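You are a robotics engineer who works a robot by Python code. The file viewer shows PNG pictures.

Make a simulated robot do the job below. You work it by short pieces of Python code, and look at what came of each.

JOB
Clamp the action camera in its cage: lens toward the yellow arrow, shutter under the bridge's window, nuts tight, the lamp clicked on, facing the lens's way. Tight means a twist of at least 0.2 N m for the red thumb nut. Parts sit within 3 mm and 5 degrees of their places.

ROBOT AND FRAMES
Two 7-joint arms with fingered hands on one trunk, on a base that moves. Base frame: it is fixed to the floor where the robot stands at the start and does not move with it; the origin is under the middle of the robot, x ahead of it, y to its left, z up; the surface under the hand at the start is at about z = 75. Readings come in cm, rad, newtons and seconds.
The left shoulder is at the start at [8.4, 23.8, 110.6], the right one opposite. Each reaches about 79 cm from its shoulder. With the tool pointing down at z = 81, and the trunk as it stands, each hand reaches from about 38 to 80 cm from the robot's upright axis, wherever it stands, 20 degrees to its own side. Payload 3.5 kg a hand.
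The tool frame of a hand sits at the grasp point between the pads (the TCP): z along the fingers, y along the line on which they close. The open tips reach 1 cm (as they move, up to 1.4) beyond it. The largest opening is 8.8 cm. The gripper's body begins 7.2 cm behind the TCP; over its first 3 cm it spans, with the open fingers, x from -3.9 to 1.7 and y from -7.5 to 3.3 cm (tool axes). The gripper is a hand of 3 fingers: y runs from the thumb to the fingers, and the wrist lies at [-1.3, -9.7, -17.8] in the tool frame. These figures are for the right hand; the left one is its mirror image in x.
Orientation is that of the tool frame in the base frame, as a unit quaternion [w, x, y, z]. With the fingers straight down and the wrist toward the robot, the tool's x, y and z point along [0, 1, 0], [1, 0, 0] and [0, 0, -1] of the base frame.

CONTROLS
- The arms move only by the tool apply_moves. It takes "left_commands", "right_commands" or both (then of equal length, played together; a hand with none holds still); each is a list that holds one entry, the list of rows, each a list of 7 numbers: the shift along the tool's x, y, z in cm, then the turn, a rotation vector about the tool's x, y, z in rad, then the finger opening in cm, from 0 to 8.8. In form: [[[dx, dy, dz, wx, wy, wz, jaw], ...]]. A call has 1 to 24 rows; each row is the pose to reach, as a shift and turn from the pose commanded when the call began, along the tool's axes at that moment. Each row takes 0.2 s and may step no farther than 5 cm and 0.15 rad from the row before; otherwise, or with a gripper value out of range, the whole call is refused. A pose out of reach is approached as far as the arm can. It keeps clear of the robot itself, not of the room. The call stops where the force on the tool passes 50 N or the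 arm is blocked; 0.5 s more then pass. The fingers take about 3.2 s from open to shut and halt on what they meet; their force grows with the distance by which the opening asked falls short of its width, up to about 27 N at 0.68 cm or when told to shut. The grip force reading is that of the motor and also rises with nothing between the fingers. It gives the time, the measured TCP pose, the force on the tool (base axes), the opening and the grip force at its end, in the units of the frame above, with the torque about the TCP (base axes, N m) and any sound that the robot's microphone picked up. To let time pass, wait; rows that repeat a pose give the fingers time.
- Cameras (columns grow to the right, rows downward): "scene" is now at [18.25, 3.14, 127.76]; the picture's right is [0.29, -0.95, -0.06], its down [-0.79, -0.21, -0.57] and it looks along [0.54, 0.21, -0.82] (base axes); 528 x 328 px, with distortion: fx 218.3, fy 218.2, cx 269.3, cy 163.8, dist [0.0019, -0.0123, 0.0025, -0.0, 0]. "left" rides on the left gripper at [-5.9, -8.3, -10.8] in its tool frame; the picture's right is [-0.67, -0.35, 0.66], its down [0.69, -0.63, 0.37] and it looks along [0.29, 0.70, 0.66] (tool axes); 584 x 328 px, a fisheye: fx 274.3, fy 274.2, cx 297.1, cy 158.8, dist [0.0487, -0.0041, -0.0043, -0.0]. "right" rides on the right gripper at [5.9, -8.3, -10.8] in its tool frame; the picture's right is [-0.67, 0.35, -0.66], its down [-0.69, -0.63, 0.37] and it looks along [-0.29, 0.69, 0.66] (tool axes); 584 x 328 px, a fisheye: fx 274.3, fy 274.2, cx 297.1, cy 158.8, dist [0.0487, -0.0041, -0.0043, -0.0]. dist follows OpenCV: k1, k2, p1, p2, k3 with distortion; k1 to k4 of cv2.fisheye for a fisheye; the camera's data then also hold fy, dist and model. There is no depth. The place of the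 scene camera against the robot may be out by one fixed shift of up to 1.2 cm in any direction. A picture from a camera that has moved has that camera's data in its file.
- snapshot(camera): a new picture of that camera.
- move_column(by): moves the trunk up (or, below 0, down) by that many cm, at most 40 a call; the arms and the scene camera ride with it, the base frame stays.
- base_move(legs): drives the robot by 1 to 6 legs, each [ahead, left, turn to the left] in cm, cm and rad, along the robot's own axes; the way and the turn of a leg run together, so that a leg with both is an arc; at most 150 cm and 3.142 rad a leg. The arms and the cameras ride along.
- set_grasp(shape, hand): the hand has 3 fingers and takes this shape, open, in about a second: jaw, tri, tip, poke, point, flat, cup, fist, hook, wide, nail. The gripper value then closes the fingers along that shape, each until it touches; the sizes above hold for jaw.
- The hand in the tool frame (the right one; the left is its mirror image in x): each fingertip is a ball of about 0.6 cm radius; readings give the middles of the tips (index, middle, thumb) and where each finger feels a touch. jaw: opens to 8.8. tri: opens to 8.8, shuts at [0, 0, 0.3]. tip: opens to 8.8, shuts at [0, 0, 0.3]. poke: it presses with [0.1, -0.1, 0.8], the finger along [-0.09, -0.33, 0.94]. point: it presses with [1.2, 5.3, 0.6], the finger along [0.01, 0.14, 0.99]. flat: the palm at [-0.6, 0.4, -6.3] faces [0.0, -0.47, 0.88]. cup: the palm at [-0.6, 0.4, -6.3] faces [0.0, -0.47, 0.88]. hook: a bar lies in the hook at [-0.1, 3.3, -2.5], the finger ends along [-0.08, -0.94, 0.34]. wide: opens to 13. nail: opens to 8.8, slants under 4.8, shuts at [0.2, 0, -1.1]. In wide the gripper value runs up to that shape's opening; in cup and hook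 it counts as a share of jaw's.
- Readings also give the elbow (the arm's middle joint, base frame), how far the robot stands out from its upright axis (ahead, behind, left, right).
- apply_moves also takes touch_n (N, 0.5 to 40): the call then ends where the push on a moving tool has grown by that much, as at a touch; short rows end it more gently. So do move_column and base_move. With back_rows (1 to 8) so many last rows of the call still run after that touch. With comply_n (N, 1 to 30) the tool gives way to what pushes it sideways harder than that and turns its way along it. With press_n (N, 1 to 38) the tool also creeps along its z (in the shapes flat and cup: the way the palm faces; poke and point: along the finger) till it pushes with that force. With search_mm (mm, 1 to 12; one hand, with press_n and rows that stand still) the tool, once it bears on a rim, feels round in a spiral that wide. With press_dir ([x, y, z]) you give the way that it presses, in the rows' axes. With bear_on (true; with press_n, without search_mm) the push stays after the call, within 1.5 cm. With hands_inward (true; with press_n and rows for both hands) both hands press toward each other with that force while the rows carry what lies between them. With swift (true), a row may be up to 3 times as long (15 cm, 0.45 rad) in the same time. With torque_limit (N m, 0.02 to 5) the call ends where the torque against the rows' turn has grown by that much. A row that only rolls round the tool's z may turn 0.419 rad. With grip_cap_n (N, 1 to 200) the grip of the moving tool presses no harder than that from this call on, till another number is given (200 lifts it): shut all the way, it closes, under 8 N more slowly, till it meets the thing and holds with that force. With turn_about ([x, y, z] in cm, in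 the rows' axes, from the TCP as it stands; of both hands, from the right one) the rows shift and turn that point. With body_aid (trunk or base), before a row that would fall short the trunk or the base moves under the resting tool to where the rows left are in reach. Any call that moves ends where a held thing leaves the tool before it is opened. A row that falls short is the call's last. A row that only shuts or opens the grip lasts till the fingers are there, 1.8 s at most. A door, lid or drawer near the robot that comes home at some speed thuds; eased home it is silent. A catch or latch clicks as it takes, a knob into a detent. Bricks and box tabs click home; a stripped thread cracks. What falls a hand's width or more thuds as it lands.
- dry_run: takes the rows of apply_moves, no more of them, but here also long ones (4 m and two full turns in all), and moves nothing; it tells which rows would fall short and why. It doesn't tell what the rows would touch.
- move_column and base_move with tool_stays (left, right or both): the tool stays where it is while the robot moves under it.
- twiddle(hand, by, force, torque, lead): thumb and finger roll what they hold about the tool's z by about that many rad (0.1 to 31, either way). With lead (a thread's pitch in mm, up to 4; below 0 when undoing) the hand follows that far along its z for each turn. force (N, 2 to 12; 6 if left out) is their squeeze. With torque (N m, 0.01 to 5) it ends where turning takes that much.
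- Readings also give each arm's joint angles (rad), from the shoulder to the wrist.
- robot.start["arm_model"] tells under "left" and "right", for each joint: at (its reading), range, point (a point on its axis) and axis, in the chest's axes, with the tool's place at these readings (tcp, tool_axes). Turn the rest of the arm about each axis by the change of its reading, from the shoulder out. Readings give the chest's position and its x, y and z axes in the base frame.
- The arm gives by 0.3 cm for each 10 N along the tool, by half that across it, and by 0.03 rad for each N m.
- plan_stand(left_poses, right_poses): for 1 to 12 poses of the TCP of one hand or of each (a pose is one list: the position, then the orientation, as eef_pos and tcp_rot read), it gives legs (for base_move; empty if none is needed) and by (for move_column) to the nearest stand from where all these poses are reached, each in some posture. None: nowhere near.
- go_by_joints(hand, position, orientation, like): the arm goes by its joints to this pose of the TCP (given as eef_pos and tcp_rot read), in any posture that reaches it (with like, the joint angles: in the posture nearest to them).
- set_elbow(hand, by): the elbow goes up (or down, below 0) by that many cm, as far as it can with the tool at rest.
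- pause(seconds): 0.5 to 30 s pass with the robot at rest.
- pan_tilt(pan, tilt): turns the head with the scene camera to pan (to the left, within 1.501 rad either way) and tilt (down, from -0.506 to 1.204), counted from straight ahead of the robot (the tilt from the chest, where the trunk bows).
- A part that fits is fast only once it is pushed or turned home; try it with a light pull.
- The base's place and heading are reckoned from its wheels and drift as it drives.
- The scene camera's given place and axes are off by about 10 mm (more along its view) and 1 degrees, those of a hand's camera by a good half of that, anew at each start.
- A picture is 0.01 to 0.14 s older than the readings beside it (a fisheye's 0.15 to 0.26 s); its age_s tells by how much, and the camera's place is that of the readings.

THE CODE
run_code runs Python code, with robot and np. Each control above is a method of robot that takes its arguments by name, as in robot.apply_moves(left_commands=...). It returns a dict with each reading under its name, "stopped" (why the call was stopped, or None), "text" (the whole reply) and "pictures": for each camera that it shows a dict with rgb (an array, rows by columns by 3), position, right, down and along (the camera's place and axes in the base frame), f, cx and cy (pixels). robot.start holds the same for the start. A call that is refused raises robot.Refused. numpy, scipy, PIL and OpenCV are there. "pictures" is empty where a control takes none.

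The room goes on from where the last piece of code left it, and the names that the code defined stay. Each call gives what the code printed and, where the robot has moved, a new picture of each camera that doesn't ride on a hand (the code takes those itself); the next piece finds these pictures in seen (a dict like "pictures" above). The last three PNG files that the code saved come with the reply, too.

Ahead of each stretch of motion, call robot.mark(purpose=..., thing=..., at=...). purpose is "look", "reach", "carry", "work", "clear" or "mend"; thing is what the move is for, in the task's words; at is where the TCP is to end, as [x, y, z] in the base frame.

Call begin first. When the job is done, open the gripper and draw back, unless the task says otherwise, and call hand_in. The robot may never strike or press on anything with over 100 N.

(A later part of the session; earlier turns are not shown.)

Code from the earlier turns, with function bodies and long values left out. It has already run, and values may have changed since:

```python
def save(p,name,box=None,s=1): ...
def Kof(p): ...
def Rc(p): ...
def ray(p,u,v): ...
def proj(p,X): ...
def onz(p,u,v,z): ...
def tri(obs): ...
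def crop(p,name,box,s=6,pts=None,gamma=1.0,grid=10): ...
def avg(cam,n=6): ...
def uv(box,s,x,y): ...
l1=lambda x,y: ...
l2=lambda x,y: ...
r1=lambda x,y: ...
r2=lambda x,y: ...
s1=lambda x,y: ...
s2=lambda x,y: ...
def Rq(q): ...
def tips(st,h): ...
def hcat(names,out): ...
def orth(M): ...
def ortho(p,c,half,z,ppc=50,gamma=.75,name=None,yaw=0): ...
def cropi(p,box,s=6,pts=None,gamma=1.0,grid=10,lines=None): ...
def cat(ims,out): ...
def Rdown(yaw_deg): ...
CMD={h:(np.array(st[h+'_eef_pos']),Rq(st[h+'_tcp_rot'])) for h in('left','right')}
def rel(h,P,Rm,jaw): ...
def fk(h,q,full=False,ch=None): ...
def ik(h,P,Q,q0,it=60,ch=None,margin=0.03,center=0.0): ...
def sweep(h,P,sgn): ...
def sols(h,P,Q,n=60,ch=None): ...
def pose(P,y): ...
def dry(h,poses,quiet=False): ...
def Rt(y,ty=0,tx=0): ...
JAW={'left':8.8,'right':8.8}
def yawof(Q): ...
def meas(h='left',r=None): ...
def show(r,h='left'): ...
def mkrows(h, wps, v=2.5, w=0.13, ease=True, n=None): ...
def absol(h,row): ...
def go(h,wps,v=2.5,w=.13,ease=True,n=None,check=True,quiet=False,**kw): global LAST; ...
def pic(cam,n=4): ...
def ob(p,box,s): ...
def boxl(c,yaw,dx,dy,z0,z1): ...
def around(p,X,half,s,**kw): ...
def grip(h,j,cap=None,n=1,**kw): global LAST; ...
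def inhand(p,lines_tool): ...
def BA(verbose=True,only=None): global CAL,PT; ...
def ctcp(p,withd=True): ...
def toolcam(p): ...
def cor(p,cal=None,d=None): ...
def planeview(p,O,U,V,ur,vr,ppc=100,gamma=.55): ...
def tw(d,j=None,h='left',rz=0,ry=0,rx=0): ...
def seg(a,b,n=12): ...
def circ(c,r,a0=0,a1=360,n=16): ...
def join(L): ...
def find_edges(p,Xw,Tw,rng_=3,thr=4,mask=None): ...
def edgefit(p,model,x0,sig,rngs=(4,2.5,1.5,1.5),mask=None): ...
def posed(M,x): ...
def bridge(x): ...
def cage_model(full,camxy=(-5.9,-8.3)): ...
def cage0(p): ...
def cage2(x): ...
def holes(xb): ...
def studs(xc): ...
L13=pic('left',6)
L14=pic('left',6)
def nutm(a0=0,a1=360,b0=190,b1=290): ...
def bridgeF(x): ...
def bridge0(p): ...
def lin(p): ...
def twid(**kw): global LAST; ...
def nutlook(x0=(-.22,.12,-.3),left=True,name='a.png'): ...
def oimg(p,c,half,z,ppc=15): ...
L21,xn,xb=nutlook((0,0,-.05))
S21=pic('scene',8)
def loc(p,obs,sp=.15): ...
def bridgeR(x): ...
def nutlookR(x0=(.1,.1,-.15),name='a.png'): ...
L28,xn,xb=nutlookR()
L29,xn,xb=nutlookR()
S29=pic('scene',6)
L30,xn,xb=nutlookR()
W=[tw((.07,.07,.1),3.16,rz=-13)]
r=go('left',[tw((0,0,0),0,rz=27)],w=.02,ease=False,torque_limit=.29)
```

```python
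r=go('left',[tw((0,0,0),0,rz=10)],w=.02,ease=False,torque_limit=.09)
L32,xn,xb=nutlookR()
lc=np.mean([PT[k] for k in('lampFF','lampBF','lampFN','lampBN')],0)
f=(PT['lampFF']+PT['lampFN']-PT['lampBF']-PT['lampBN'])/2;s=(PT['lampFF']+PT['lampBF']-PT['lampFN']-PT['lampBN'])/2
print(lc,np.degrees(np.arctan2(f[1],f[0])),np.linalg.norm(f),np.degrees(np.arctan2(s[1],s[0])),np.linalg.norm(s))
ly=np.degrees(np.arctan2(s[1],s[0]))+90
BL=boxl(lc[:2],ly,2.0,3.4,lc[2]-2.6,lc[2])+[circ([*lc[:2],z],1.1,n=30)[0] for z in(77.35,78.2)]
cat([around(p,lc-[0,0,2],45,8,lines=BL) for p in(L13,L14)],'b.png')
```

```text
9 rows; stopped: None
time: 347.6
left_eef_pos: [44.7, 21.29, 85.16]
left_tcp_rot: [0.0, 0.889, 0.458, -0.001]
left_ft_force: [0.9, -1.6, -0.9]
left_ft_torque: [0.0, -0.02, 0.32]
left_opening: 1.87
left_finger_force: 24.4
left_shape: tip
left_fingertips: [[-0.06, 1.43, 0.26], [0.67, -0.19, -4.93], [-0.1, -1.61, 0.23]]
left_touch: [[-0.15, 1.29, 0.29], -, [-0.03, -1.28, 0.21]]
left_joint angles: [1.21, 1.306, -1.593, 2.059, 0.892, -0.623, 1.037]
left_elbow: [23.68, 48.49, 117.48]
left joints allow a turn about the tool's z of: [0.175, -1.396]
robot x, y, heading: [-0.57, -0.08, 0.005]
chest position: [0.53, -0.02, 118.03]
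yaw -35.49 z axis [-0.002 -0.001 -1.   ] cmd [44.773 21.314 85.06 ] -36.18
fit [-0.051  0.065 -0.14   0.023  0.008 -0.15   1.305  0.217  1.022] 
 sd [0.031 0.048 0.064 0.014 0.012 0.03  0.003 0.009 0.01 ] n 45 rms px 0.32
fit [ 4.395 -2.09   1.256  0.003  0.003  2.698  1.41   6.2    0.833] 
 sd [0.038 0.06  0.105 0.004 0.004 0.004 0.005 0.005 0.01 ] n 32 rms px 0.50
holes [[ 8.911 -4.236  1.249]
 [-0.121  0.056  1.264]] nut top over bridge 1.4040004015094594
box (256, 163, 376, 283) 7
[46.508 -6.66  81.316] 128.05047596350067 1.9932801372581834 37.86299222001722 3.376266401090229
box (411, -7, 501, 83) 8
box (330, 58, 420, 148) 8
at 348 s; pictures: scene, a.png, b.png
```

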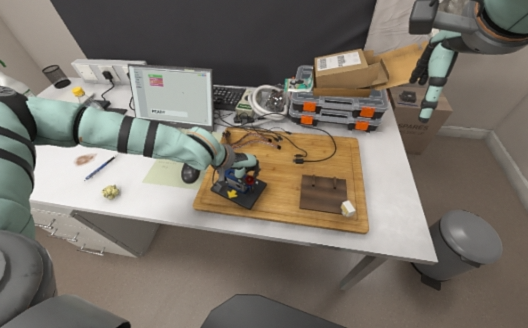

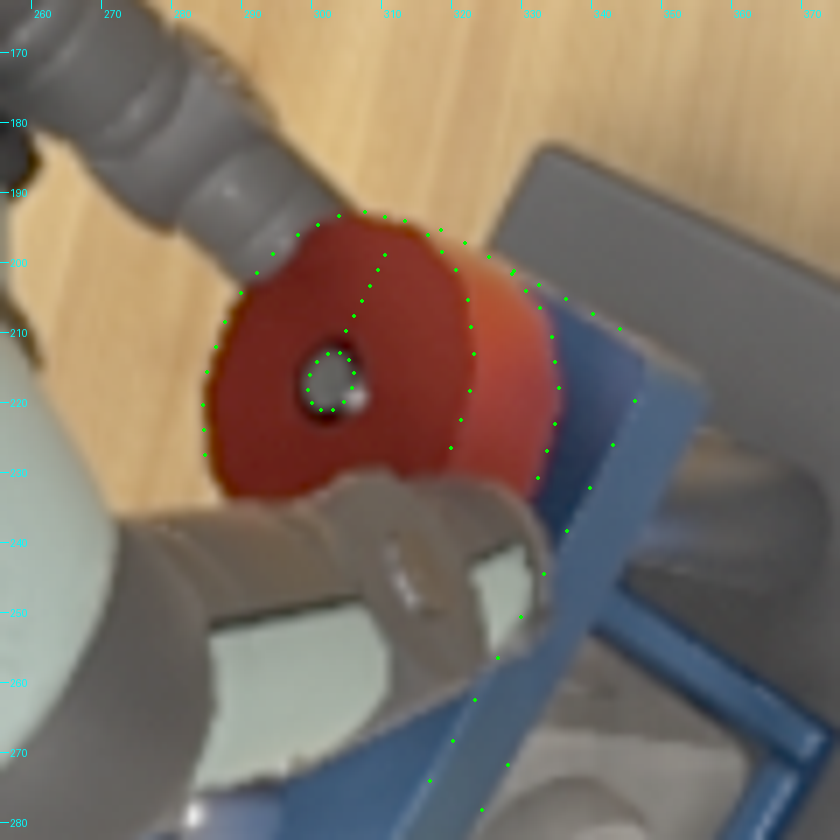

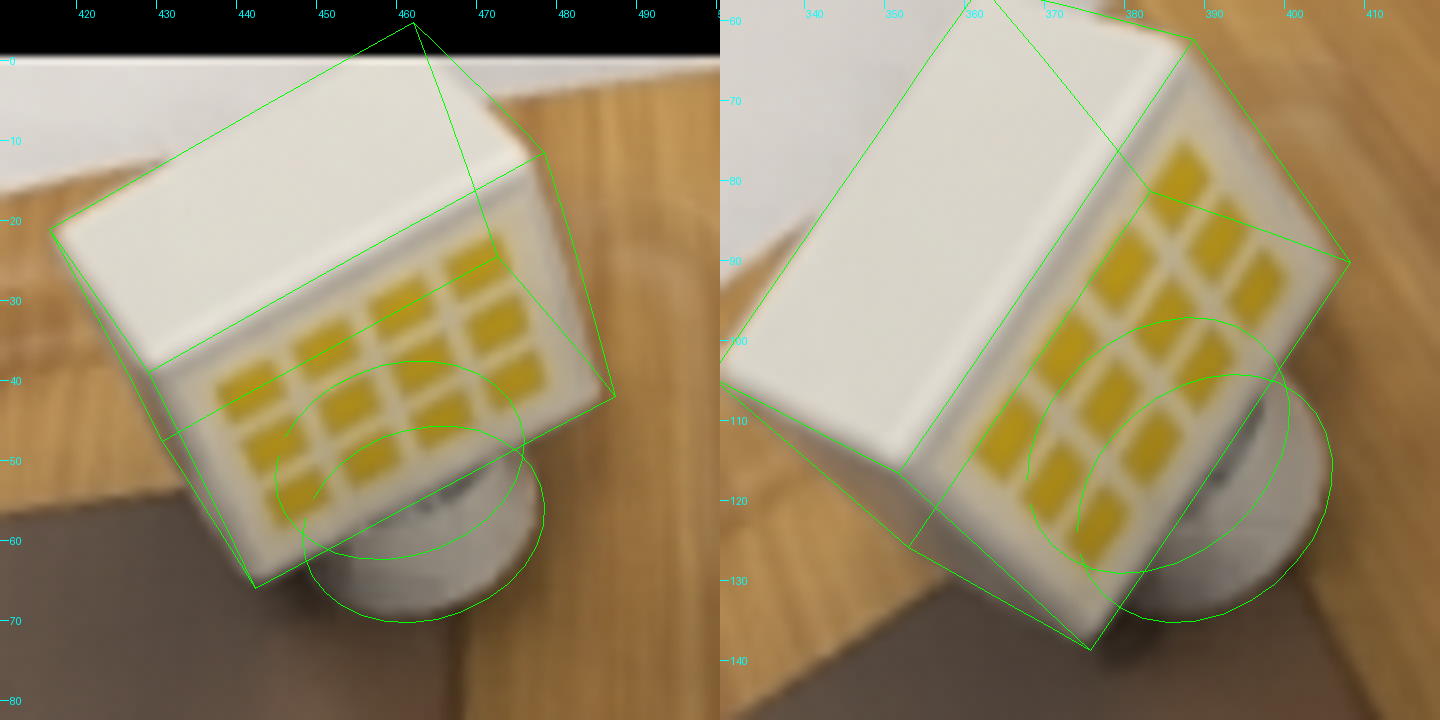

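```python
robot.mark(purpose='clear',thing='thumb nut',at=[44.8,21.4,86.7])
r=robot.apply_moves(left_commands=[[[0,0,0,0,0,0,4.0]]]);LAST=r;JAW['left']=4.0
robot.mark(purpose='reach',thing='thumb nut',at=[46.6,31.1,85.05])
r=go('left',[((44.85,21.7,86.7),-33,4),((45.7,26.2,87.3),-12,4),((46.55,30.85,86.7),9,4),((46.6,31.1,85.05),10,3.7)],v=1.5,w=.12)
L33,xn,xb=nutlook((0,0,-.1))
```

```text
10 rows; stopped: None
time: 351.5
left_eef_pos: [46.37, 31.01, 85.14]
left_tcp_rot: [-0.001, 0.643, 0.766, -0.002]
left_ft_force: [0.3, 0.2, -1.0]
left_ft_torque: [0.0, 0.03, 0.0]
left_opening: 3.78
left_finger_force: 0.1
left_shape: tip
left_fingertips: [[-0.01, 2.42, 0.36], [0.68, -0.31, -3.93], [-0.04, -2.74, 0.23]]
left_joint angles: [1.089, 1.382, -1.477, 2.075, 0.841, -1.117, 1.888]
left_elbow: [20.87, 50.07, 117.36]
left joints allow a turn about the tool's z of: [0.698, -0.873]
robot x, y, heading: [-0.57, -0.08, 0.005]
chest position: [0.49, 0.01, 118.03]
yaw 9.98 z axis [-0.004 -0.002 -1.   ] cmd [46.6  31.1  85.05] 10.00
fit [ 0.041  0.169 -0.152 -0.003 -0.001  0.238  1.305  0.215  1.019] 
 sd [0.031 0.046 0.062 0.015 0.013 0.032 0.003 0.008 0.01 ] n 44 rms px 0.27
fit [-4.635 -1.672  1.254  0.     0.001 -2.781  1.41   6.2    0.807  1.438] 
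 sd [0.012 0.015 0.04  0.008 0.009 0.002 0.004 0.005 0.027 0.039] n 69 rms px 0.31
holes [[ 0.044  0.091  1.255]
 [-9.314 -3.435  1.253]] gap 0.3868516188153952
at 352 s; pictures: scene, a.png
```

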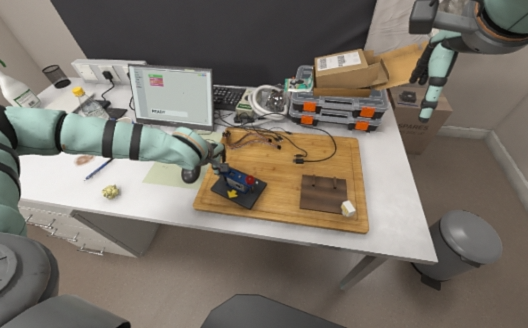

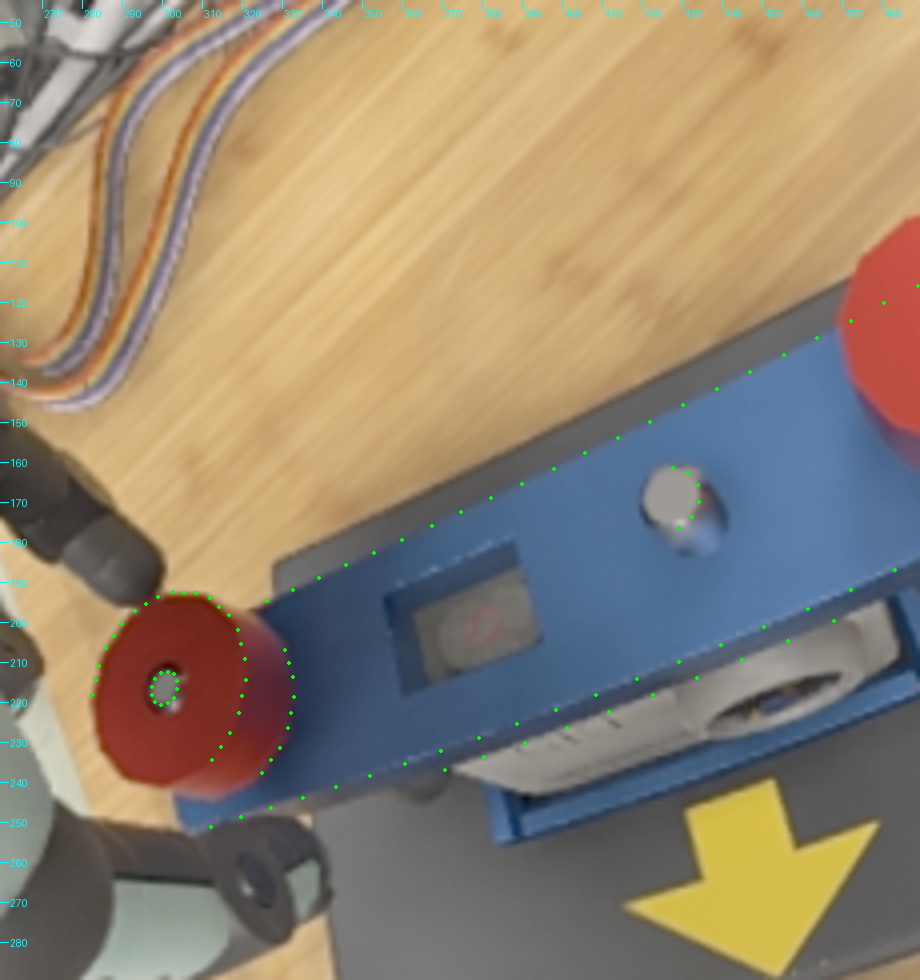

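```python
W=[tw((.04,.15,0),3.2,rz=-16)]
robot.mark(purpose='work',thing='thumb nut',at=W[-1][0].round(2).tolist())
r=go('left',W,ease=False,quiet=True)
r=grip('left',0,24)
Ckeep=CMD['left']
r=go('left',[tw((0,0,0),0,rz=27)],w=.02,ease=False,torque_limit=.3)
L34,xn,xb=nutlook((0,0,-.1))
```

```text
stopped None
time: 354.8
left_eef_pos: [46.61, 31.14, 85.07]
left_tcp_rot: [-0.002, 0.533, 0.846, -0.002]
left_ft_force: [-1.0, -1.7, -0.1]
left_mean force: [-0.44, -0.39, -0.19]
left_ft_torque: [-0.01, -0.04, -0.05]
left_opening: 1.83
left_finger_force: 23.6
left_shape: tip
left_fingertips: [[0.03, 1.36, 0.36], [0.73, -0.27, -4.71], [-0.03, -1.66, 0.17]]
left_touch: [[0.03, 1.12, 0.25], -, [0.0, -1.27, 0.22]]
left_joint angles: [1.089, 1.306, -1.445, 2.066, 0.969, -1.412, 2.206]
left_elbow: [22.14, 49.22, 115.97]
left joints allow a turn about the tool's z of: [0.873, -0.698]
robot x, y, heading: [-0.57, -0.08, 0.005]
chest position: [0.46, -0.03, 118.02]
yaw 25.58 z axis [-0.006 -0.001 -1.   ] cmd [46.741 31.165 85.05 ] 26.00
24 rows; stopped: stopped in row 22 (left hand): the torque grew by the amount asked; the commanded pose is now the measured one
time: 362.1
left_eef_pos: [46.62, 31.06, 85.27]
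left_tcp_rot: [0.0, 0.685, 0.728, -0.002]
left_ft_force: [-2.2, -1.8, 0.3]
left_ft_torque: [-0.01, 0.02, 0.3]
left_opening: 1.7
left_finger_force: 24.3
left_shape: tip
left_fingertips: [[0.03, 1.36, 0.36], [0.72, -0.14, -4.99], [-0.21, -1.58, 0.24]]
left_touch: [[-0.02, 1.16, 0.25], -, [-0.11, -1.3, 0.21]]
left_joint angles: [1.082, 1.401, -1.48, 2.053, 0.81, -0.988, 1.74]
left_elbow: [20.18, 50.35, 117.62]
left joints allow a turn about the tool's z of: [0.524, -1.047]
robot x, y, heading: [-0.57, -0.08, 0.005]
chest position: [0.41, 0.09, 118.17]
stopped in row 22 (left hand): the torque grew by the amount asked; the commanded pose is now the measured one
yaw 3.49 z axis [-0.003 -0.003 -1.   ] cmd [46.62 31.06 85.27] 3.49
fit [ 0.072  0.013 -0.037  0.004  0.009  0.099  1.305  0.241  1.017] 
 sd [0.038 0.06  0.081 0.016 0.013 0.033 0.003 0.013 0.01 ] n 43 rms px 0.51
fit [-4.782 -1.262  1.13  -0.002 -0.033 -2.897  1.513  6.2    0.855  1.282] 
 sd [0.025 0.031 0.071 0.008 0.014 0.003 0.012 0.005 0.031 0.03 ] n 66 rms px 0.37
holes [[ 0.07  -0.054  1.109]
 [-9.633 -2.471  1.151]] gap 0.12568977738557785
at 362 s; pictures: scene, a.png
```

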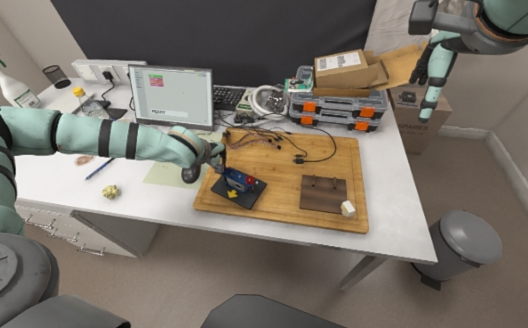

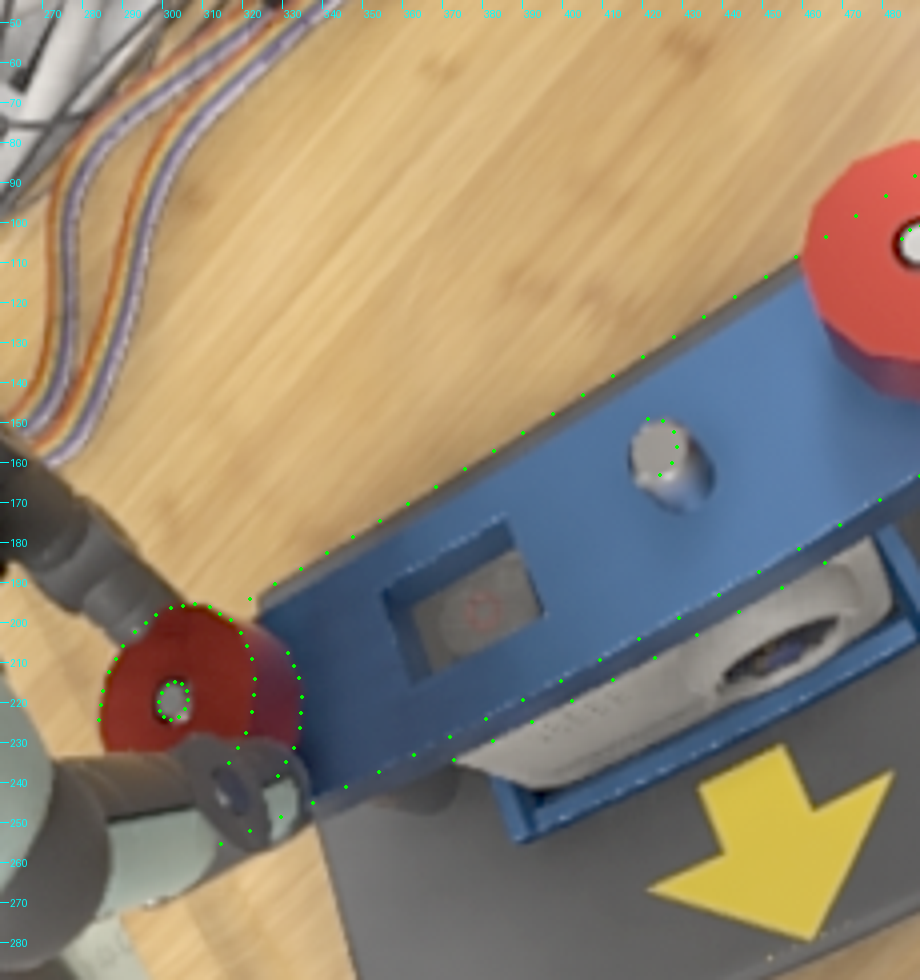

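```python
robot.mark(purpose='clear',thing='thumb nut',at=[46.6,30.8,87.7])
r=robot.apply_moves(left_commands=[[[0,0,0,0,0,0,4.0]]]);LAST=r;JAW['left']=4.0
OFF=np.array([0,.3,-.1])
tgt=lc+[0,0,6]-OFF
robot.mark(purpose='reach',thing='lamp',at=tgt.round(2).tolist())
r=go('left',[((46.6,30.7,87.8),2,4.5),((46.6,14,89),-25,7),(tgt,-52,8.8)],v=3,quiet=True);print(r['stopped'],[l for l in r['text'].split('\n') if 'sound' in l or 'heard' in l])
r=robot.set_grasp(shape='jaw',hand='left');LAST=r;JAW['left']=8.8;show(r)
L35=pic('left',6);T35=toolcam(L35)
save(L35,'l.png',None,2)
around(L35,lc-[0,0,2],45,10,lines=BL,gamma=1.2).save('a.png')
```

```text
None []
time: 368.7
left_eef_pos: [46.45, -6.93, 87.13]
left_tcp_rot: [0.0, 0.947, 0.323, 0.002]
left_ft_force: [-0.3, 0.5, -0.8]
left_ft_torque: [-0.02, -0.02, 0.0]
left_opening: 8.5
left_finger_force: 0.2
left_shape: jaw
left_fingertips: [[-0.5, 4.73, 0.32], [0.86, 4.36, 0.47], [-0.01, -5.01, 0.09]]
left_joint angles: [1.449, 0.527, -1.536, 1.681, 1.131, -0.904, 1.063]
left_elbow: [35.66, 28.34, 113.8]
robot x, y, heading: [-0.57, -0.08, 0.005]
chest position: [0.61, 0.05, 118.08]
yaw -52.33 z axis [ 0.004  0.001 -1.   ] cmd [46.508 -6.96  87.416] -52.00
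box (325, 194, 415, 284) 10
at 369 s; pictures: scene, l.png, a.png
```

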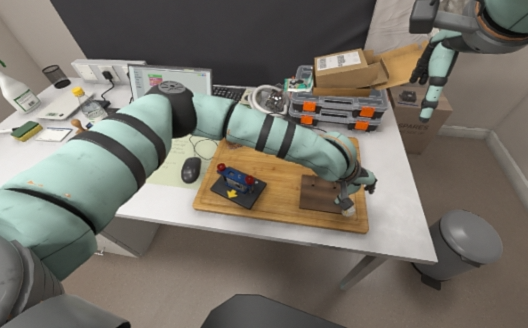

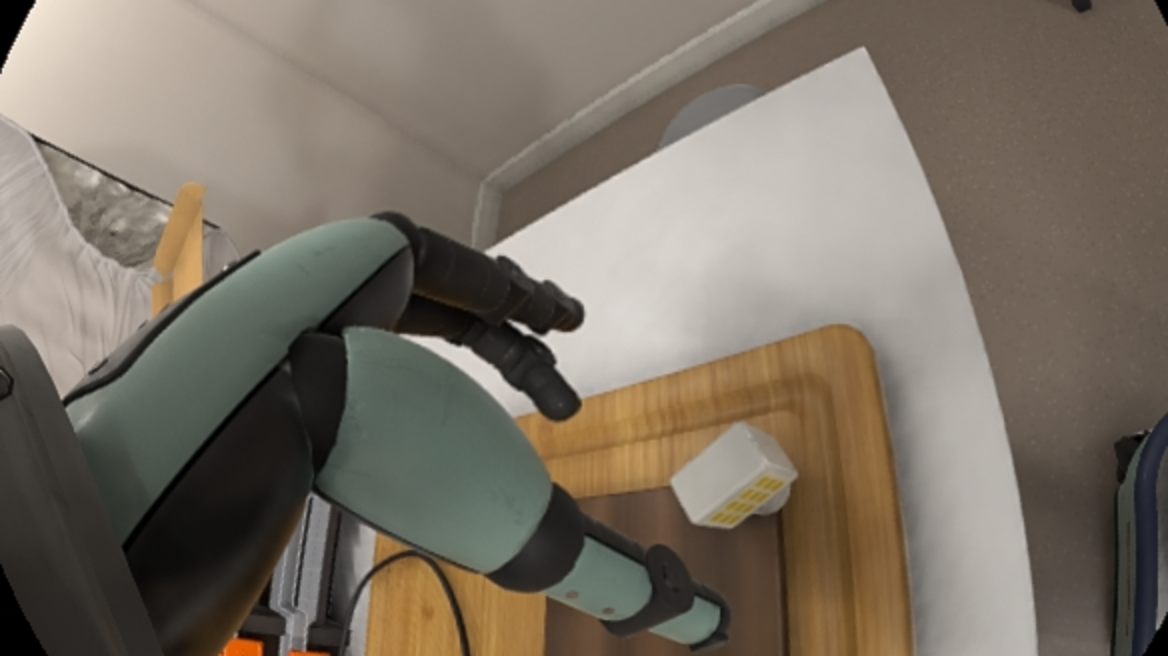

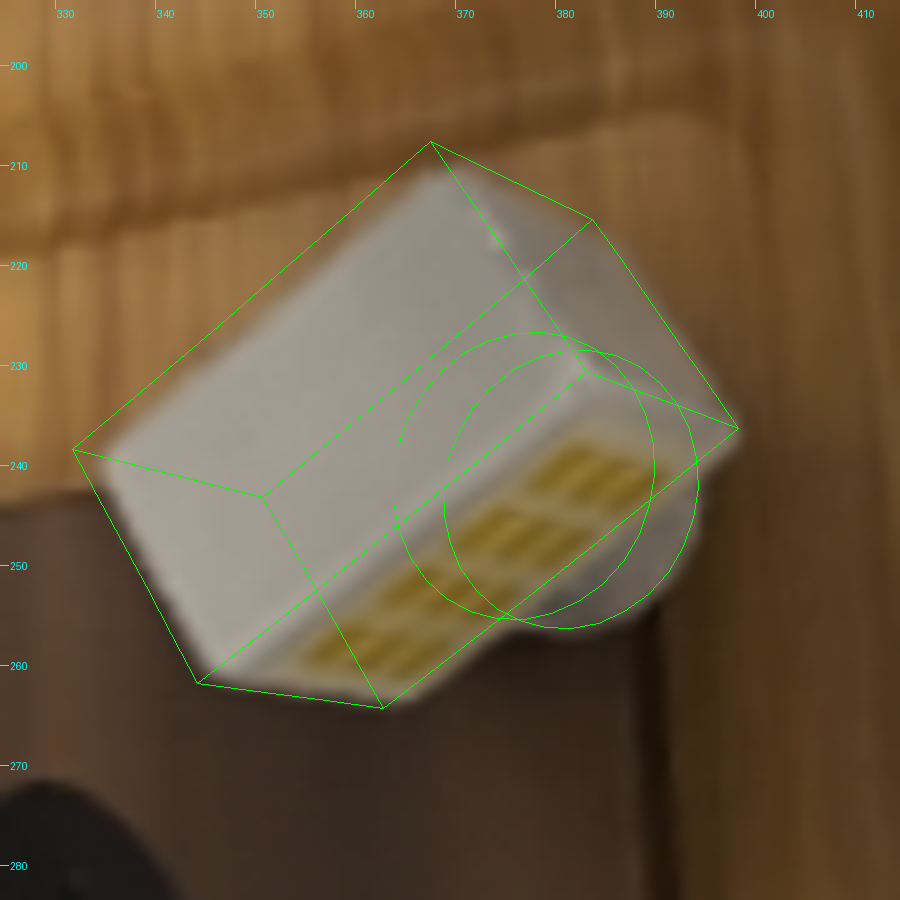

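```python
def lampm(held=False):
    def m(x):
        a,b,H,fr,FH=x[6:11]; e=.3
        L_=[seg((-a+e,b,0),(a-e,b,0),10),seg((-a,b,e),(-a,b,H-e),8),seg((-a,-b+e,H),(-a,b-e,H),8),circ((0,0,FH),fr,205,275,8)]
        if held: L_+=[seg((-a+e,-b,H),(-.3,-b,H),6),seg((a,-.2,0),(a,b-e,0),4)]
        else: L_+=[seg((-a+e,-b,H),(a-e,-b,H),10),seg((a,-b+e,0),(a,b-e,0),8),seg((a,-b,e),(a,-b,H-e),8)]
        return posed(join(L_),x)
    return m
P,Q=ctcp(L35);l0=Q.T@(lc-P);print(l0)
xl=edgefit(T35,lampm(),[*l0,0,0,0,1.68,.98,2.55,1.08,3.95],np.array([.15,.15,.15,.01,.01,.03,.02,.02,.05,.05,.1]),rngs=(3,2,1.5))
around(T35,l0+[0,0,2],45,10,pts=lampm()(xl)[0],gamma=1.2).save('a.png')
```

```text
[0.126 0.231 5.648]
fit [ 0.12   0.177  5.762  0.002 -0.008  0.001  1.667  0.941  2.733  1.073  3.926] 
 sd [0.05  0.063 0.132 0.009 0.009 0.008 0.015 0.013 0.061 0.038 0.087] n 60 rms px 0.23
box (325, 194, 415, 284) 10
at 369 s; pictures: a.png
```

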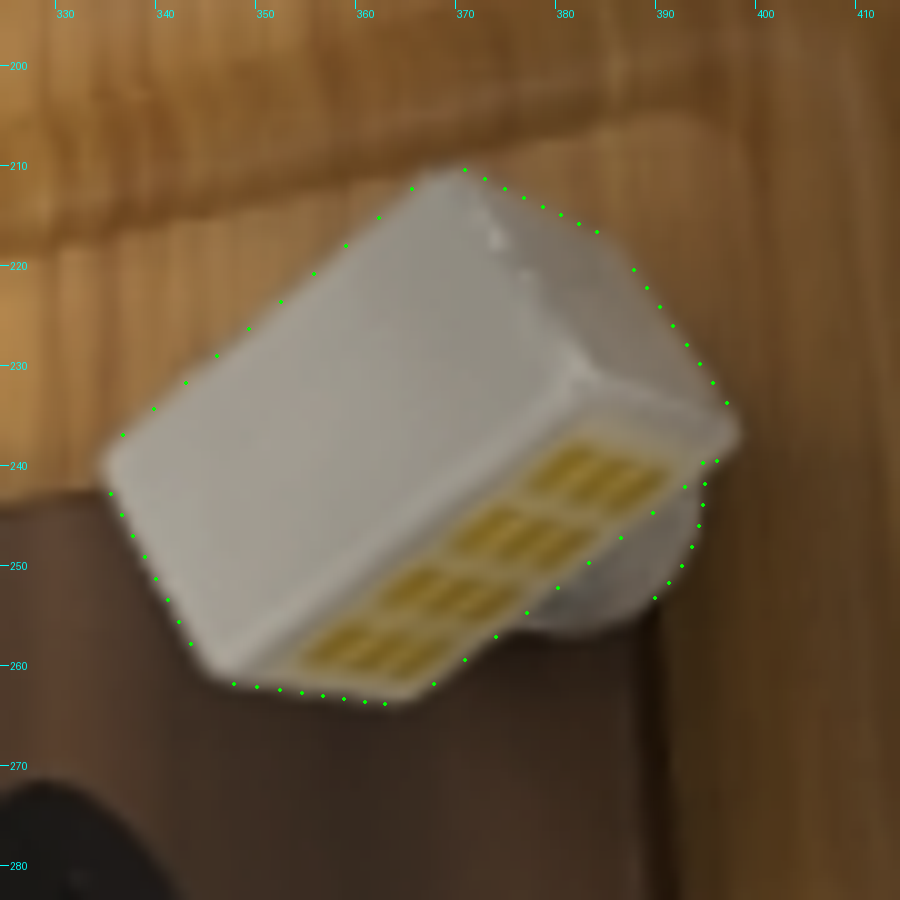

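```python
W=[tw((.02,.22,4),5.2),tw((.02,.22,6.85),3.2)]
robot.mark(purpose='reach',thing='lamp',at=W[-1][0].round(2).tolist())
r=go('left',W,v=.8,quiet=True);print(r['stopped'],r['left_ft_force'],r['left_eef_pos'])
L36a=pic('left')
r=grip('left',0,20)
L36=pic('left',6)
lsg=np.array([.2,.2,.15,.1,.1,.1,.01,.01,.05,.02,.05]);LD=[1.667,.945,2.73,1.073,3.93]
ims=[]
for p in(L36a,L36):
    xl=edgefit(toolcam(p),lampm(True),[.1,-.03,-1.1,0,0,0,*LD],lsg,rngs=(5,3,2,1.5));ims.append(around(toolcam(p),[0,0,.5],60,6,pts=lampm(True)(xl)[0]))
cat(ims,'a.png')
```

```text
None [0.7, -0.6, 0.3] [46.47, -7.04, 80.18]
stopped None
time: 372.8
left_eef_pos: [46.48, -7.04, 80.19]
left_tcp_rot: [0.0, 0.947, 0.323, 0.002]
left_ft_force: [-0.5, -1.1, -0.1]
left_mean force: [-0.02, -0.01, 0.11]
left_ft_torque: [-0.01, 0.03, -0.01]
left_opening: 1.31
left_finger_force: 20.0
left_shape: jaw
left_fingertips: [[-0.84, 1.06, 0.32], [0.89, 1.23, 0.25], [-0.03, -1.51, 0.18]]
left_touch: [[-0.8, 0.85, 0.35], [0.92, 0.87, 0.27], [-0.05, -1.2, 0.12]]
left_joint angles: [1.312, 0.442, -1.564, 1.531, 0.988, -0.808, 1.011]
left_elbow: [34.42, 27.17, 108.77]
left joints allow a turn about the tool's z of: [0.175, -1.92]
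robot x, y, heading: [-0.57, -0.08, 0.005]
chest position: [0.61, 0.05, 118.08]
yaw -52.33 z axis [ 0.004  0.001 -1.   ] cmd [46.659 -7.121 80.566] -52.00
fit [ 0.242  0.33  -0.778  0.048 -0.01  -0.01   1.627  0.952  2.743  1.071  3.92 ] 
 sd [0.082 0.12  0.118 0.025 0.013 0.014 0.029 0.011 0.034 0.019 0.044] n 44 rms px 0.39
box (250, 161, 370, 281) 6
fit [ 0.349  0.47  -0.758  0.082 -0.024  0.027  1.652  0.949  2.748  1.069  3.91 ] 
 sd [0.066 0.111 0.107 0.023 0.013 0.014 0.02  0.01  0.035 0.02  0.045] n 42 rms px 0.38
box (250, 161, 370, 281) 6
at 373 s; pictures: scene, a.png
```

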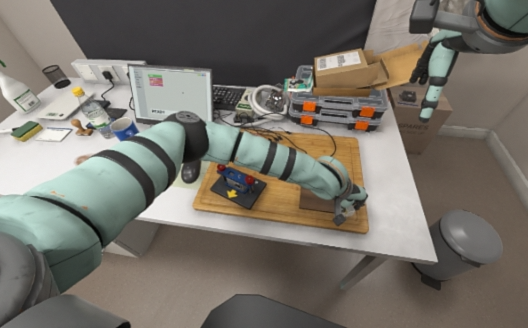

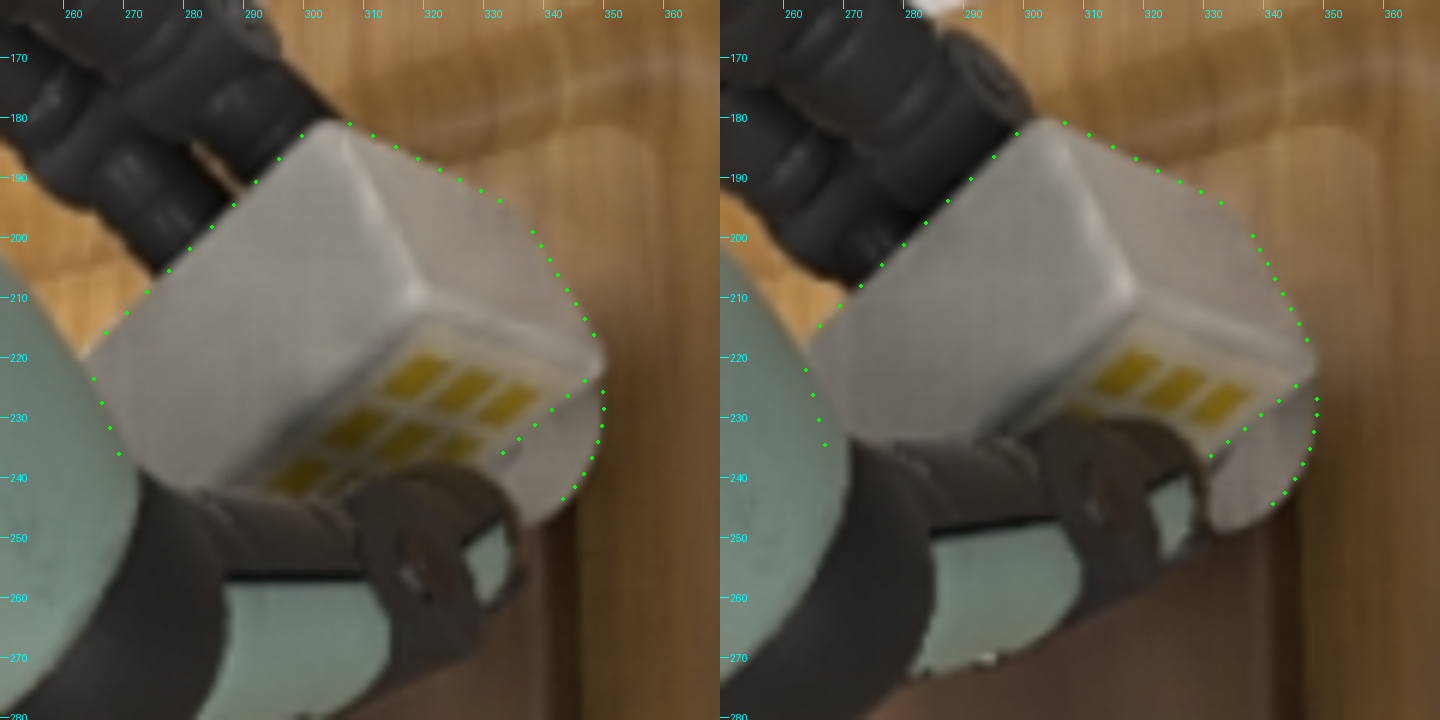

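```python
OFF=np.array([-.22,.38,-.35])
tgt=PT['pinC']+[0,0,3.6]-OFF-Rdown(-10.3)@np.array([.1,-.05,0]);P0=CMD['left'][0]
robot.mark(purpose='carry',thing='lamp',at=tgt.round(2).tolist())
r=go('left',[(P0+[0,.3,3],-52,0),((46.3,3,88.5),-38,0),((45.7,17,90.5),-18,0),(tgt+[.05,-1.2,1.2],-11,0),(tgt,-10.3,0)],v=2.2,w=.1)
L37=pic('left',6);T37=toolcam(L37);S37=pic('scene');R37=pic('right')
P_=np.array(list(PT.values()))
cropi(L37,(240,130,510,328),5,P_,gamma=.7).save('a.png')
cat([around(S37,[45.5,26.3,84],30,12,gamma=.7),cropi(R37,(0,70,70,170),7,gamma=.7)],'b.png')
```

```text
18 rows; stopped: None
time: 377.5
left_eef_pos: [45.48, 24.41, 88.38]
left_tcp_rot: [-0.001, 0.77, 0.638, 0.004]
left_ft_force: [-0.1, -0.6, 0.6]
left_ft_torque: [-0.01, 0.04, 0.0]
left_opening: 1.19
left_finger_force: 19.9
left_shape: jaw
left_fingertips: [[-0.42, 1.2, 0.29], [0.84, 1.29, 0.44], [0.18, -1.53, 0.2]]
left_touch: [[-0.42, 0.77, 0.31], [0.91, 0.88, 0.38], [0.14, -1.13, 0.22]]
left_joint angles: [1.183, 1.367, -1.478, 2.175, 0.888, -1.016, 1.585]
left_elbow: [21.88, 49.61, 118.54]
left joints allow a turn about the tool's z of: [0.524, -1.047]
robot x, y, heading: [-0.57, -0.08, 0.005]
chest position: [0.54, 0.04, 118.16]
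yaw -10.71 z axis [ 0.005  0.007 -1.   ] cmd [45.419 24.45  88.69 ] -10.30
box (206, 145, 266, 205) 12
at 378 s; pictures: scene, a.png, b.png
```

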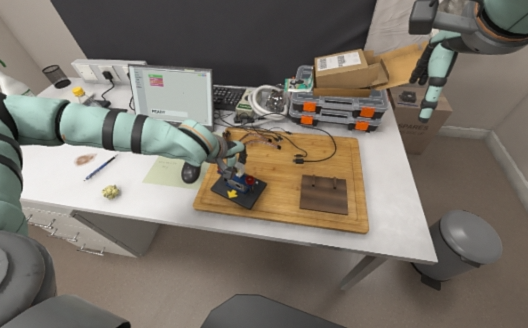

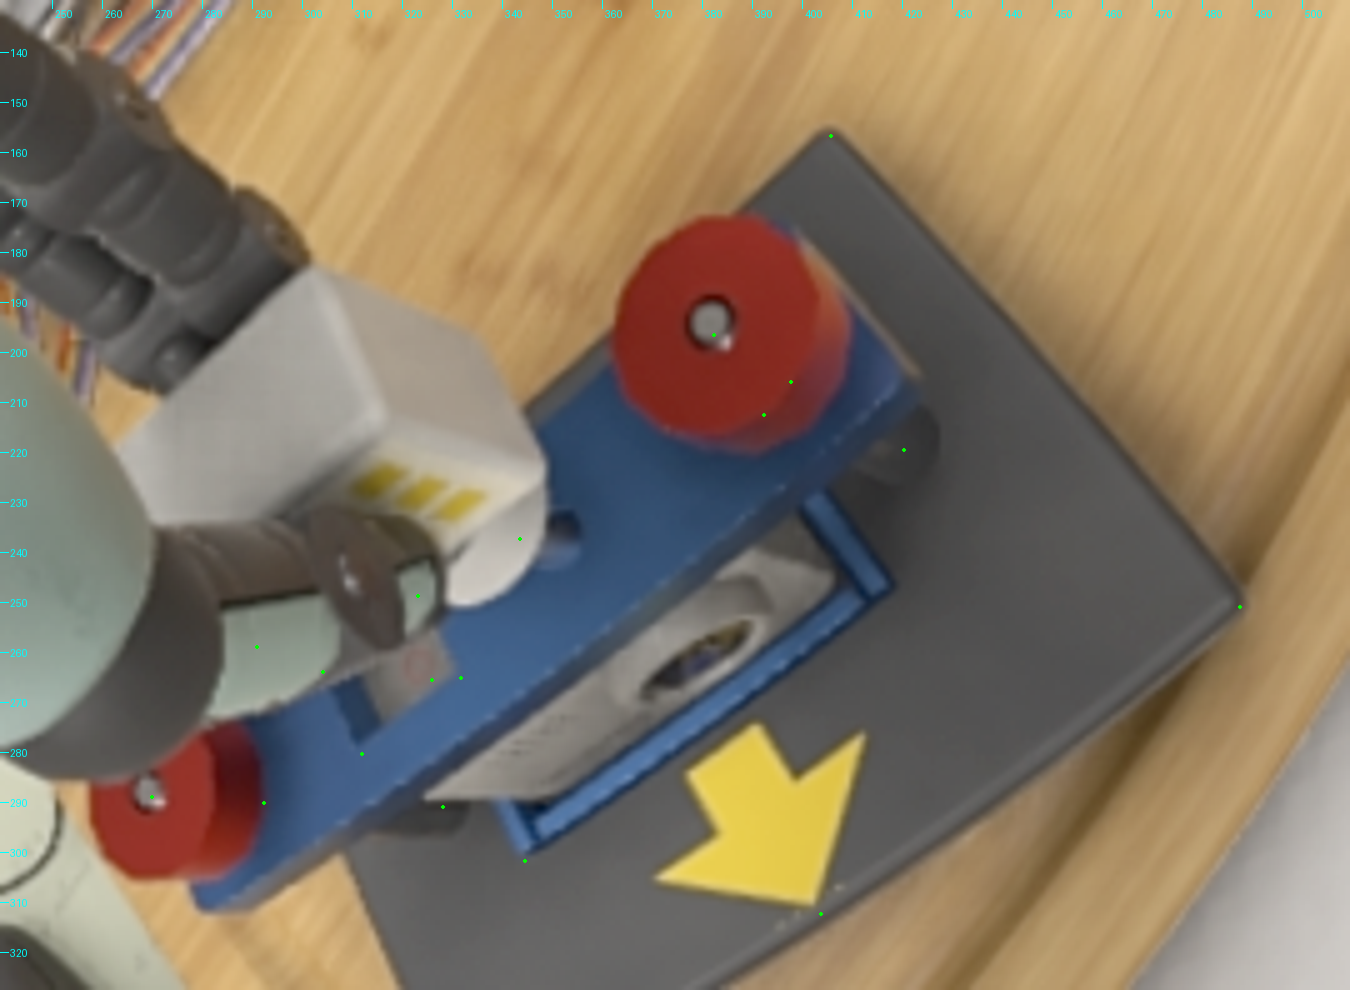

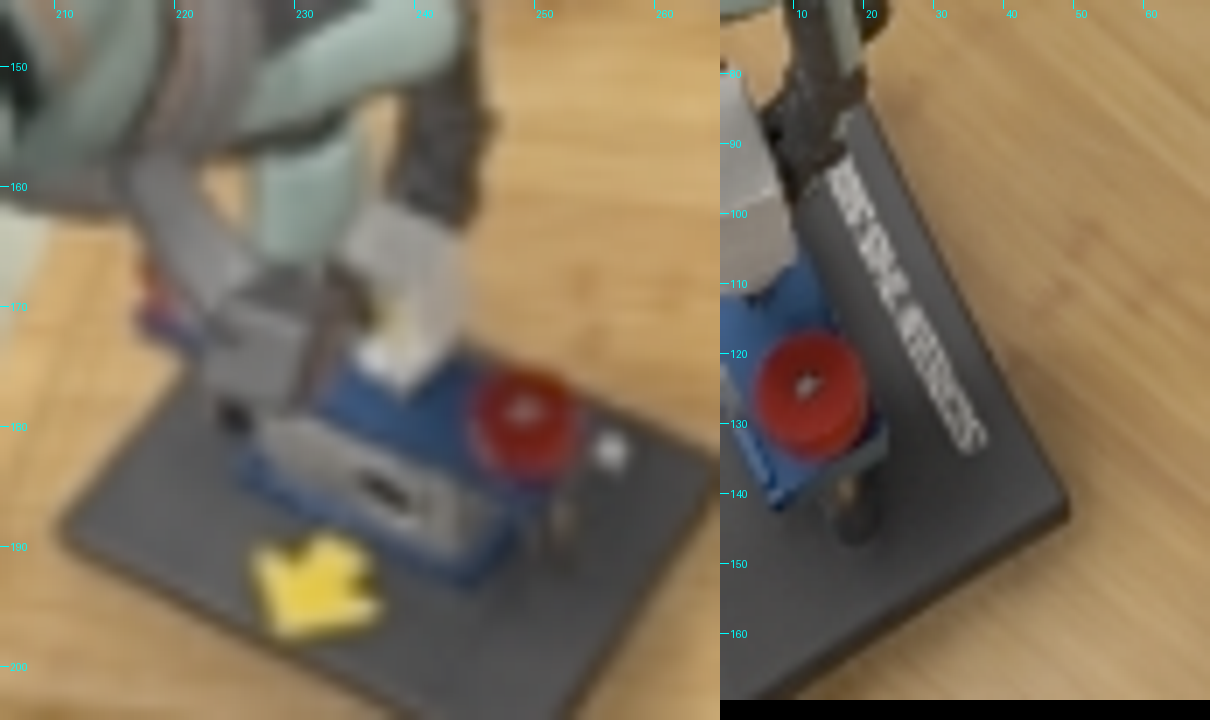

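```python
a=ob(L37,(240,130),5)
loc(L37,dict(baseFR=a(830,123),baseNR=a(1250,602),pkNL=a(524,858),postRtop=a(710,321),postLtop=a(147,792),arrow=a(815,906)))
P,Q=ctcp(L37);pin=Q.T@(PT['pinC']-P);print('pin',pin,'down',Q.T@[0,0,-1],'axis',Q.T@(PT['postLtop']-PT['postRtop']))
def lampH(x):
    a,b,H,fr,FH=x[6:11]; e=.3
    return posed(join([seg((-a+e,b,0),(a-.5,b,0),14),seg((-a,b,e),(-a,b,H-e),10),seg((-a,-b+e,H),(-a,b-e,H),10),circ((0,0,FH),fr,210,310,14)]),x)
xa=edgefit(toolcam(L36a),lampH,[.1,-.05,-1.12,0,-.005,0,*LD],np.array([.06,.06,.06,.005,.005,.008,.03,.03,.1,.05,.1]),rngs=(5,3,2,1.5))
ims=[around(toolcam(L36a),[0,0,.5],55,5,pts=lampH(xa)[0])]
for p in(L36,L37):
    xl=edgefit(toolcam(p),lampH,xa,np.array([.25,.2,.05,.06,.06,.06,.002,.002,.002,.002,.002]),rngs=(5,3,2,1.5))
    print('foot',posed((np.array([[0,0,xl[10]],[0,0,1.4]]),np.zeros((2,3))),xl)[0])
    ims.append(around(toolcam(p),[0,0,.5],55,5,pts=lampH(xl)[0]))
cat(ims,'a.png')
def bridgeP(x):
    hw,hl,th=x[6:9]
    return posed(join([seg((2.4,-hw,0),(3.4,-hw,0),6),seg((-5.5,hw,0),(5.8,hw,0),24),seg((-2.6,hw,th),(2.8,hw,th),12),seg((hl,-.8,0),(hl,1,0),8),seg((-hl,.6,0),(-hl,1.1,0),4),circ((1.45,0,0),.38,170,300,8)]),x)
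xb=edgefit(T37,bridgeP,np.r_[bridge0(L37),1.41,6.2,.83],np.array([.1,.1,.05,.004,.004,.01,.005,.005,.01]),rngs=(2,1.5,1.5))
print('pin by bridge',posed((np.array([[1.46,0,-.88]]),np.zeros((1,3))),xb)[0])
around(T37,[0,0,3],40,11,gamma=.6,pts=np.vstack([bridgeP(xb)[0],circ(pin+[0,0,.88],.38)[0]])).save('b.png')
```

```text
d [-0.003  0.085 -0.209 -0.001 -0.001  0.   ] res [ 0.   0.4 -1.2 -0.6 -0.3 -0.4  0.4  0.2 -0.3 -0.2  1.2  0.8]
pin [ 0.127 -0.205  3.603] down [-0.008 -0.002  1.   ] axis [ 9.969 -0.003  0.06 ]
fit [ 0.133 -0.049 -1.146  0.    -0.007 -0.004  1.673  0.957  2.696  1.057  3.937] 
 sd [0.032 0.04  0.048 0.005 0.005 0.007 0.022 0.029 0.036 0.033 0.06 ] n 48 rms px 0.19
box (255, 166, 365, 276) 5
fit [ 0.178  0.037 -1.161  0.018 -0.007  0.011  1.673  0.957  2.696  1.057  3.937] 
 sd [0.026 0.051 0.048 0.009 0.007 0.011 0.002 0.002 0.002 0.002 0.002] n 48 rms px 0.17
foot [[ 0.151 -0.032  2.775]
 [ 0.168  0.013  0.239]]
box (255, 166, 365, 276) 5
fit [ 0.264 -0.025 -1.183  0.023 -0.024  0.043  1.673  0.957  2.696  1.057  3.937] 
 sd [0.029 0.06  0.057 0.01  0.007 0.011 0.002 0.002 0.002 0.002 0.002] n 48 rms px 0.20
foot [[ 0.173 -0.115  2.752]
 [ 0.231 -0.057  0.216]]
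box (255, 166, 365, 276) 5
fit [ 1.539 -0.205  4.515  0.011  0.003 -3.139  1.407  6.201  0.825] 
 sd [0.011 0.015 0.029 0.004 0.004 0.002 0.005 0.005 0.011] n 60 rms px 0.36
pin by bridge [[ 0.086 -0.208  3.624]]
box (297, 190, 377, 270) 11
at 378 s; pictures: a.png, b.png
```

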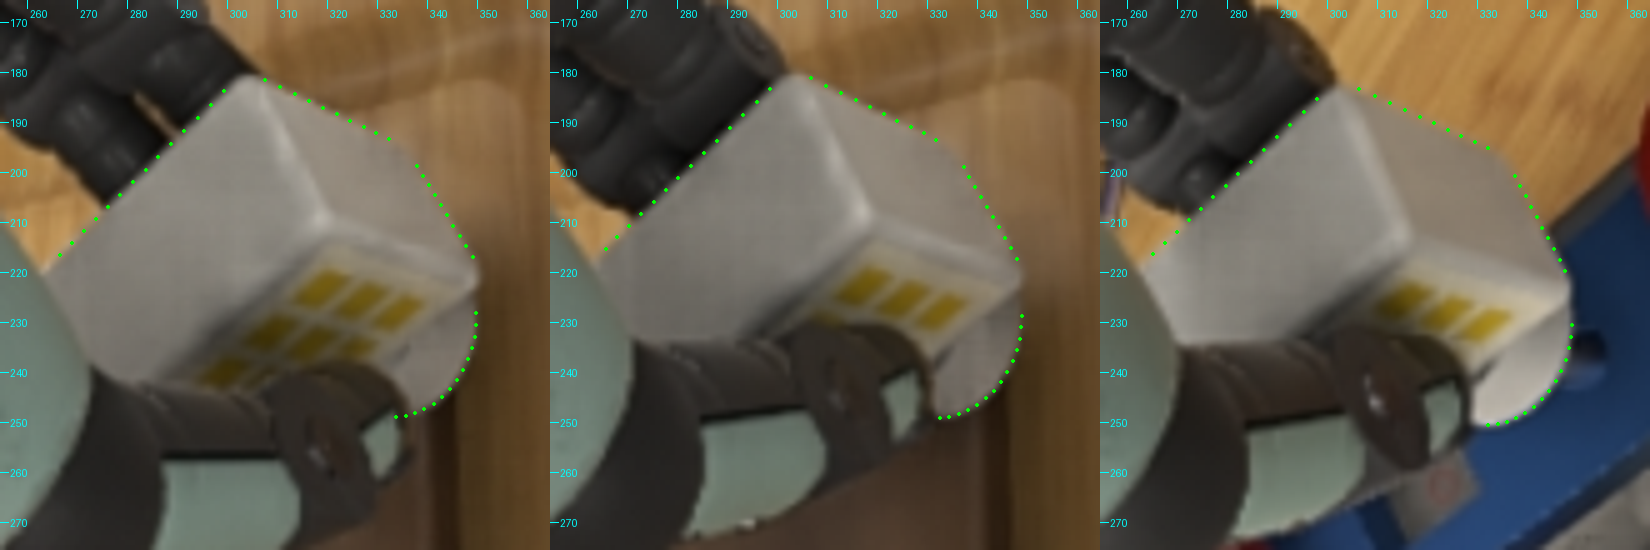

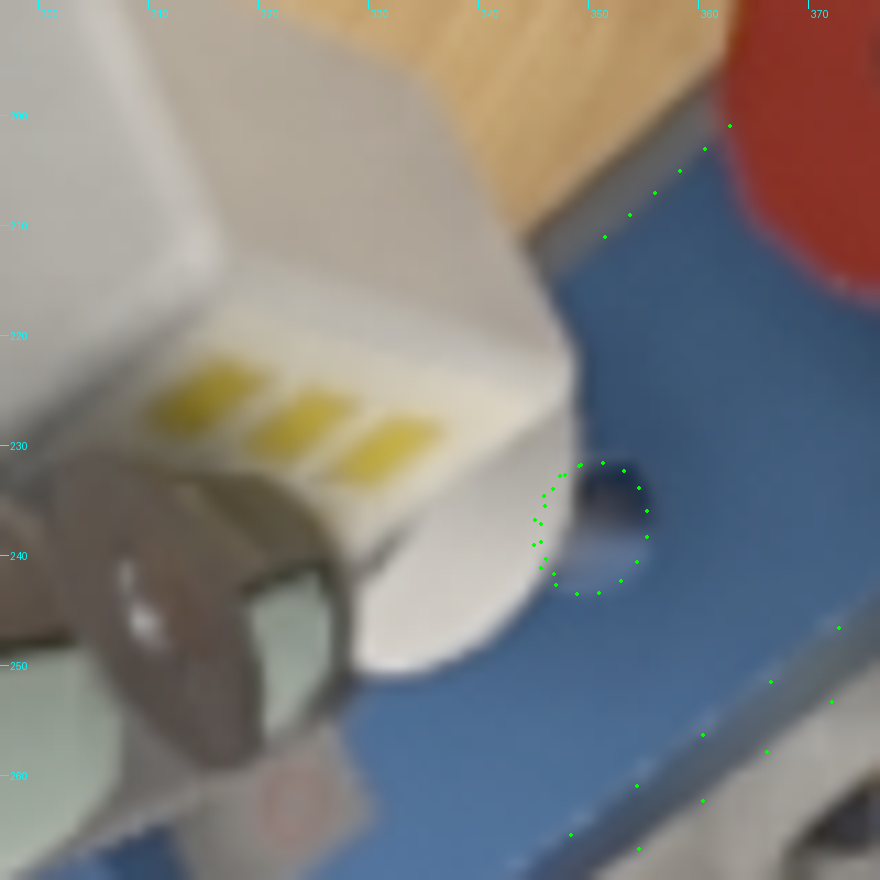

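```python
rot=dict(rx=-1.1,ry=.9,rz=-2.5)
W=[tw((-.075,-.11,.45),**rot),tw((-.085,-.11,1.95),**rot)]
robot.mark(purpose='carry',thing='lamp',at=W[-1][0].round(2).tolist())
r=go('left',W,v=.11,w=.015,ease=False,touch_n=3)
def lamplook(name='a.png'):
    p=pic('left',6);T_=toolcam(p)
    x=edgefit(T_,lampH,xl,np.array([.25,.2,.08,.06,.06,.06,.002,.002,.002,.002,.002]),rngs=(4,3,2,1.5))
    ft_=posed((np.array([[0,0,x[10]]]),np.zeros((1,3))),x)[0];print('foot',ft_)
    P,Q=ctcp(p);print('pin (pose only)',Q.T@(PT['pinC']-P))
    cropi(p,(240,120,510,328),5,[PT[k] for k in('baseFR','baseNR','pkNL','postRtop','postLtop','arrow')],gamma=.7).save(name);return p,x
L38,x38=lamplook()
```

```text
18 rows; stopped: None
time: 381.5
left_eef_pos: [45.37, 24.3, 86.6]
left_tcp_rot: [0.003, 0.755, 0.656, 0.013]
left_ft_force: [-1.0, 0.7, 0.4]
left_ft_torque: [0.04, -0.01, -0.02]
left_opening: 1.23
left_finger_force: 19.6
left_shape: jaw
left_fingertips: [[-0.42, 1.2, 0.29], [0.92, 1.29, 0.3], [0.12, -1.48, 0.16]]
left_touch: [[-0.42, 0.82, 0.26], [0.88, 0.87, 0.34], [0.06, -1.19, 0.22]]
left_joint angles: [1.122, 1.325, -1.47, 2.164, 0.796, -1.07, 1.689]
left_elbow: [22.41, 49.36, 116.96]
left joints allow a turn about the tool's z of: [0.524, -1.047]
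robot x, y, heading: [-0.57, -0.08, 0.005]
chest position: [0.49, 0.06, 118.17]
yaw -8.04 z axis [ 0.024  0.013 -1.   ] cmd [45.296 24.386 86.74 ] -7.81
fit [ 0.218 -0.067 -1.231  0.012 -0.001  0.047  1.673  0.957  2.697  1.057  3.937] 
 sd [0.036 0.075 0.072 0.012 0.007 0.01  0.002 0.002 0.002 0.002 0.002] n 48 rms px 0.19
foot [[ 0.214 -0.113  2.706]]
pin (pose only) [ 0.123 -0.083  1.786]
at 382 s; pictures: scene, a.png
```

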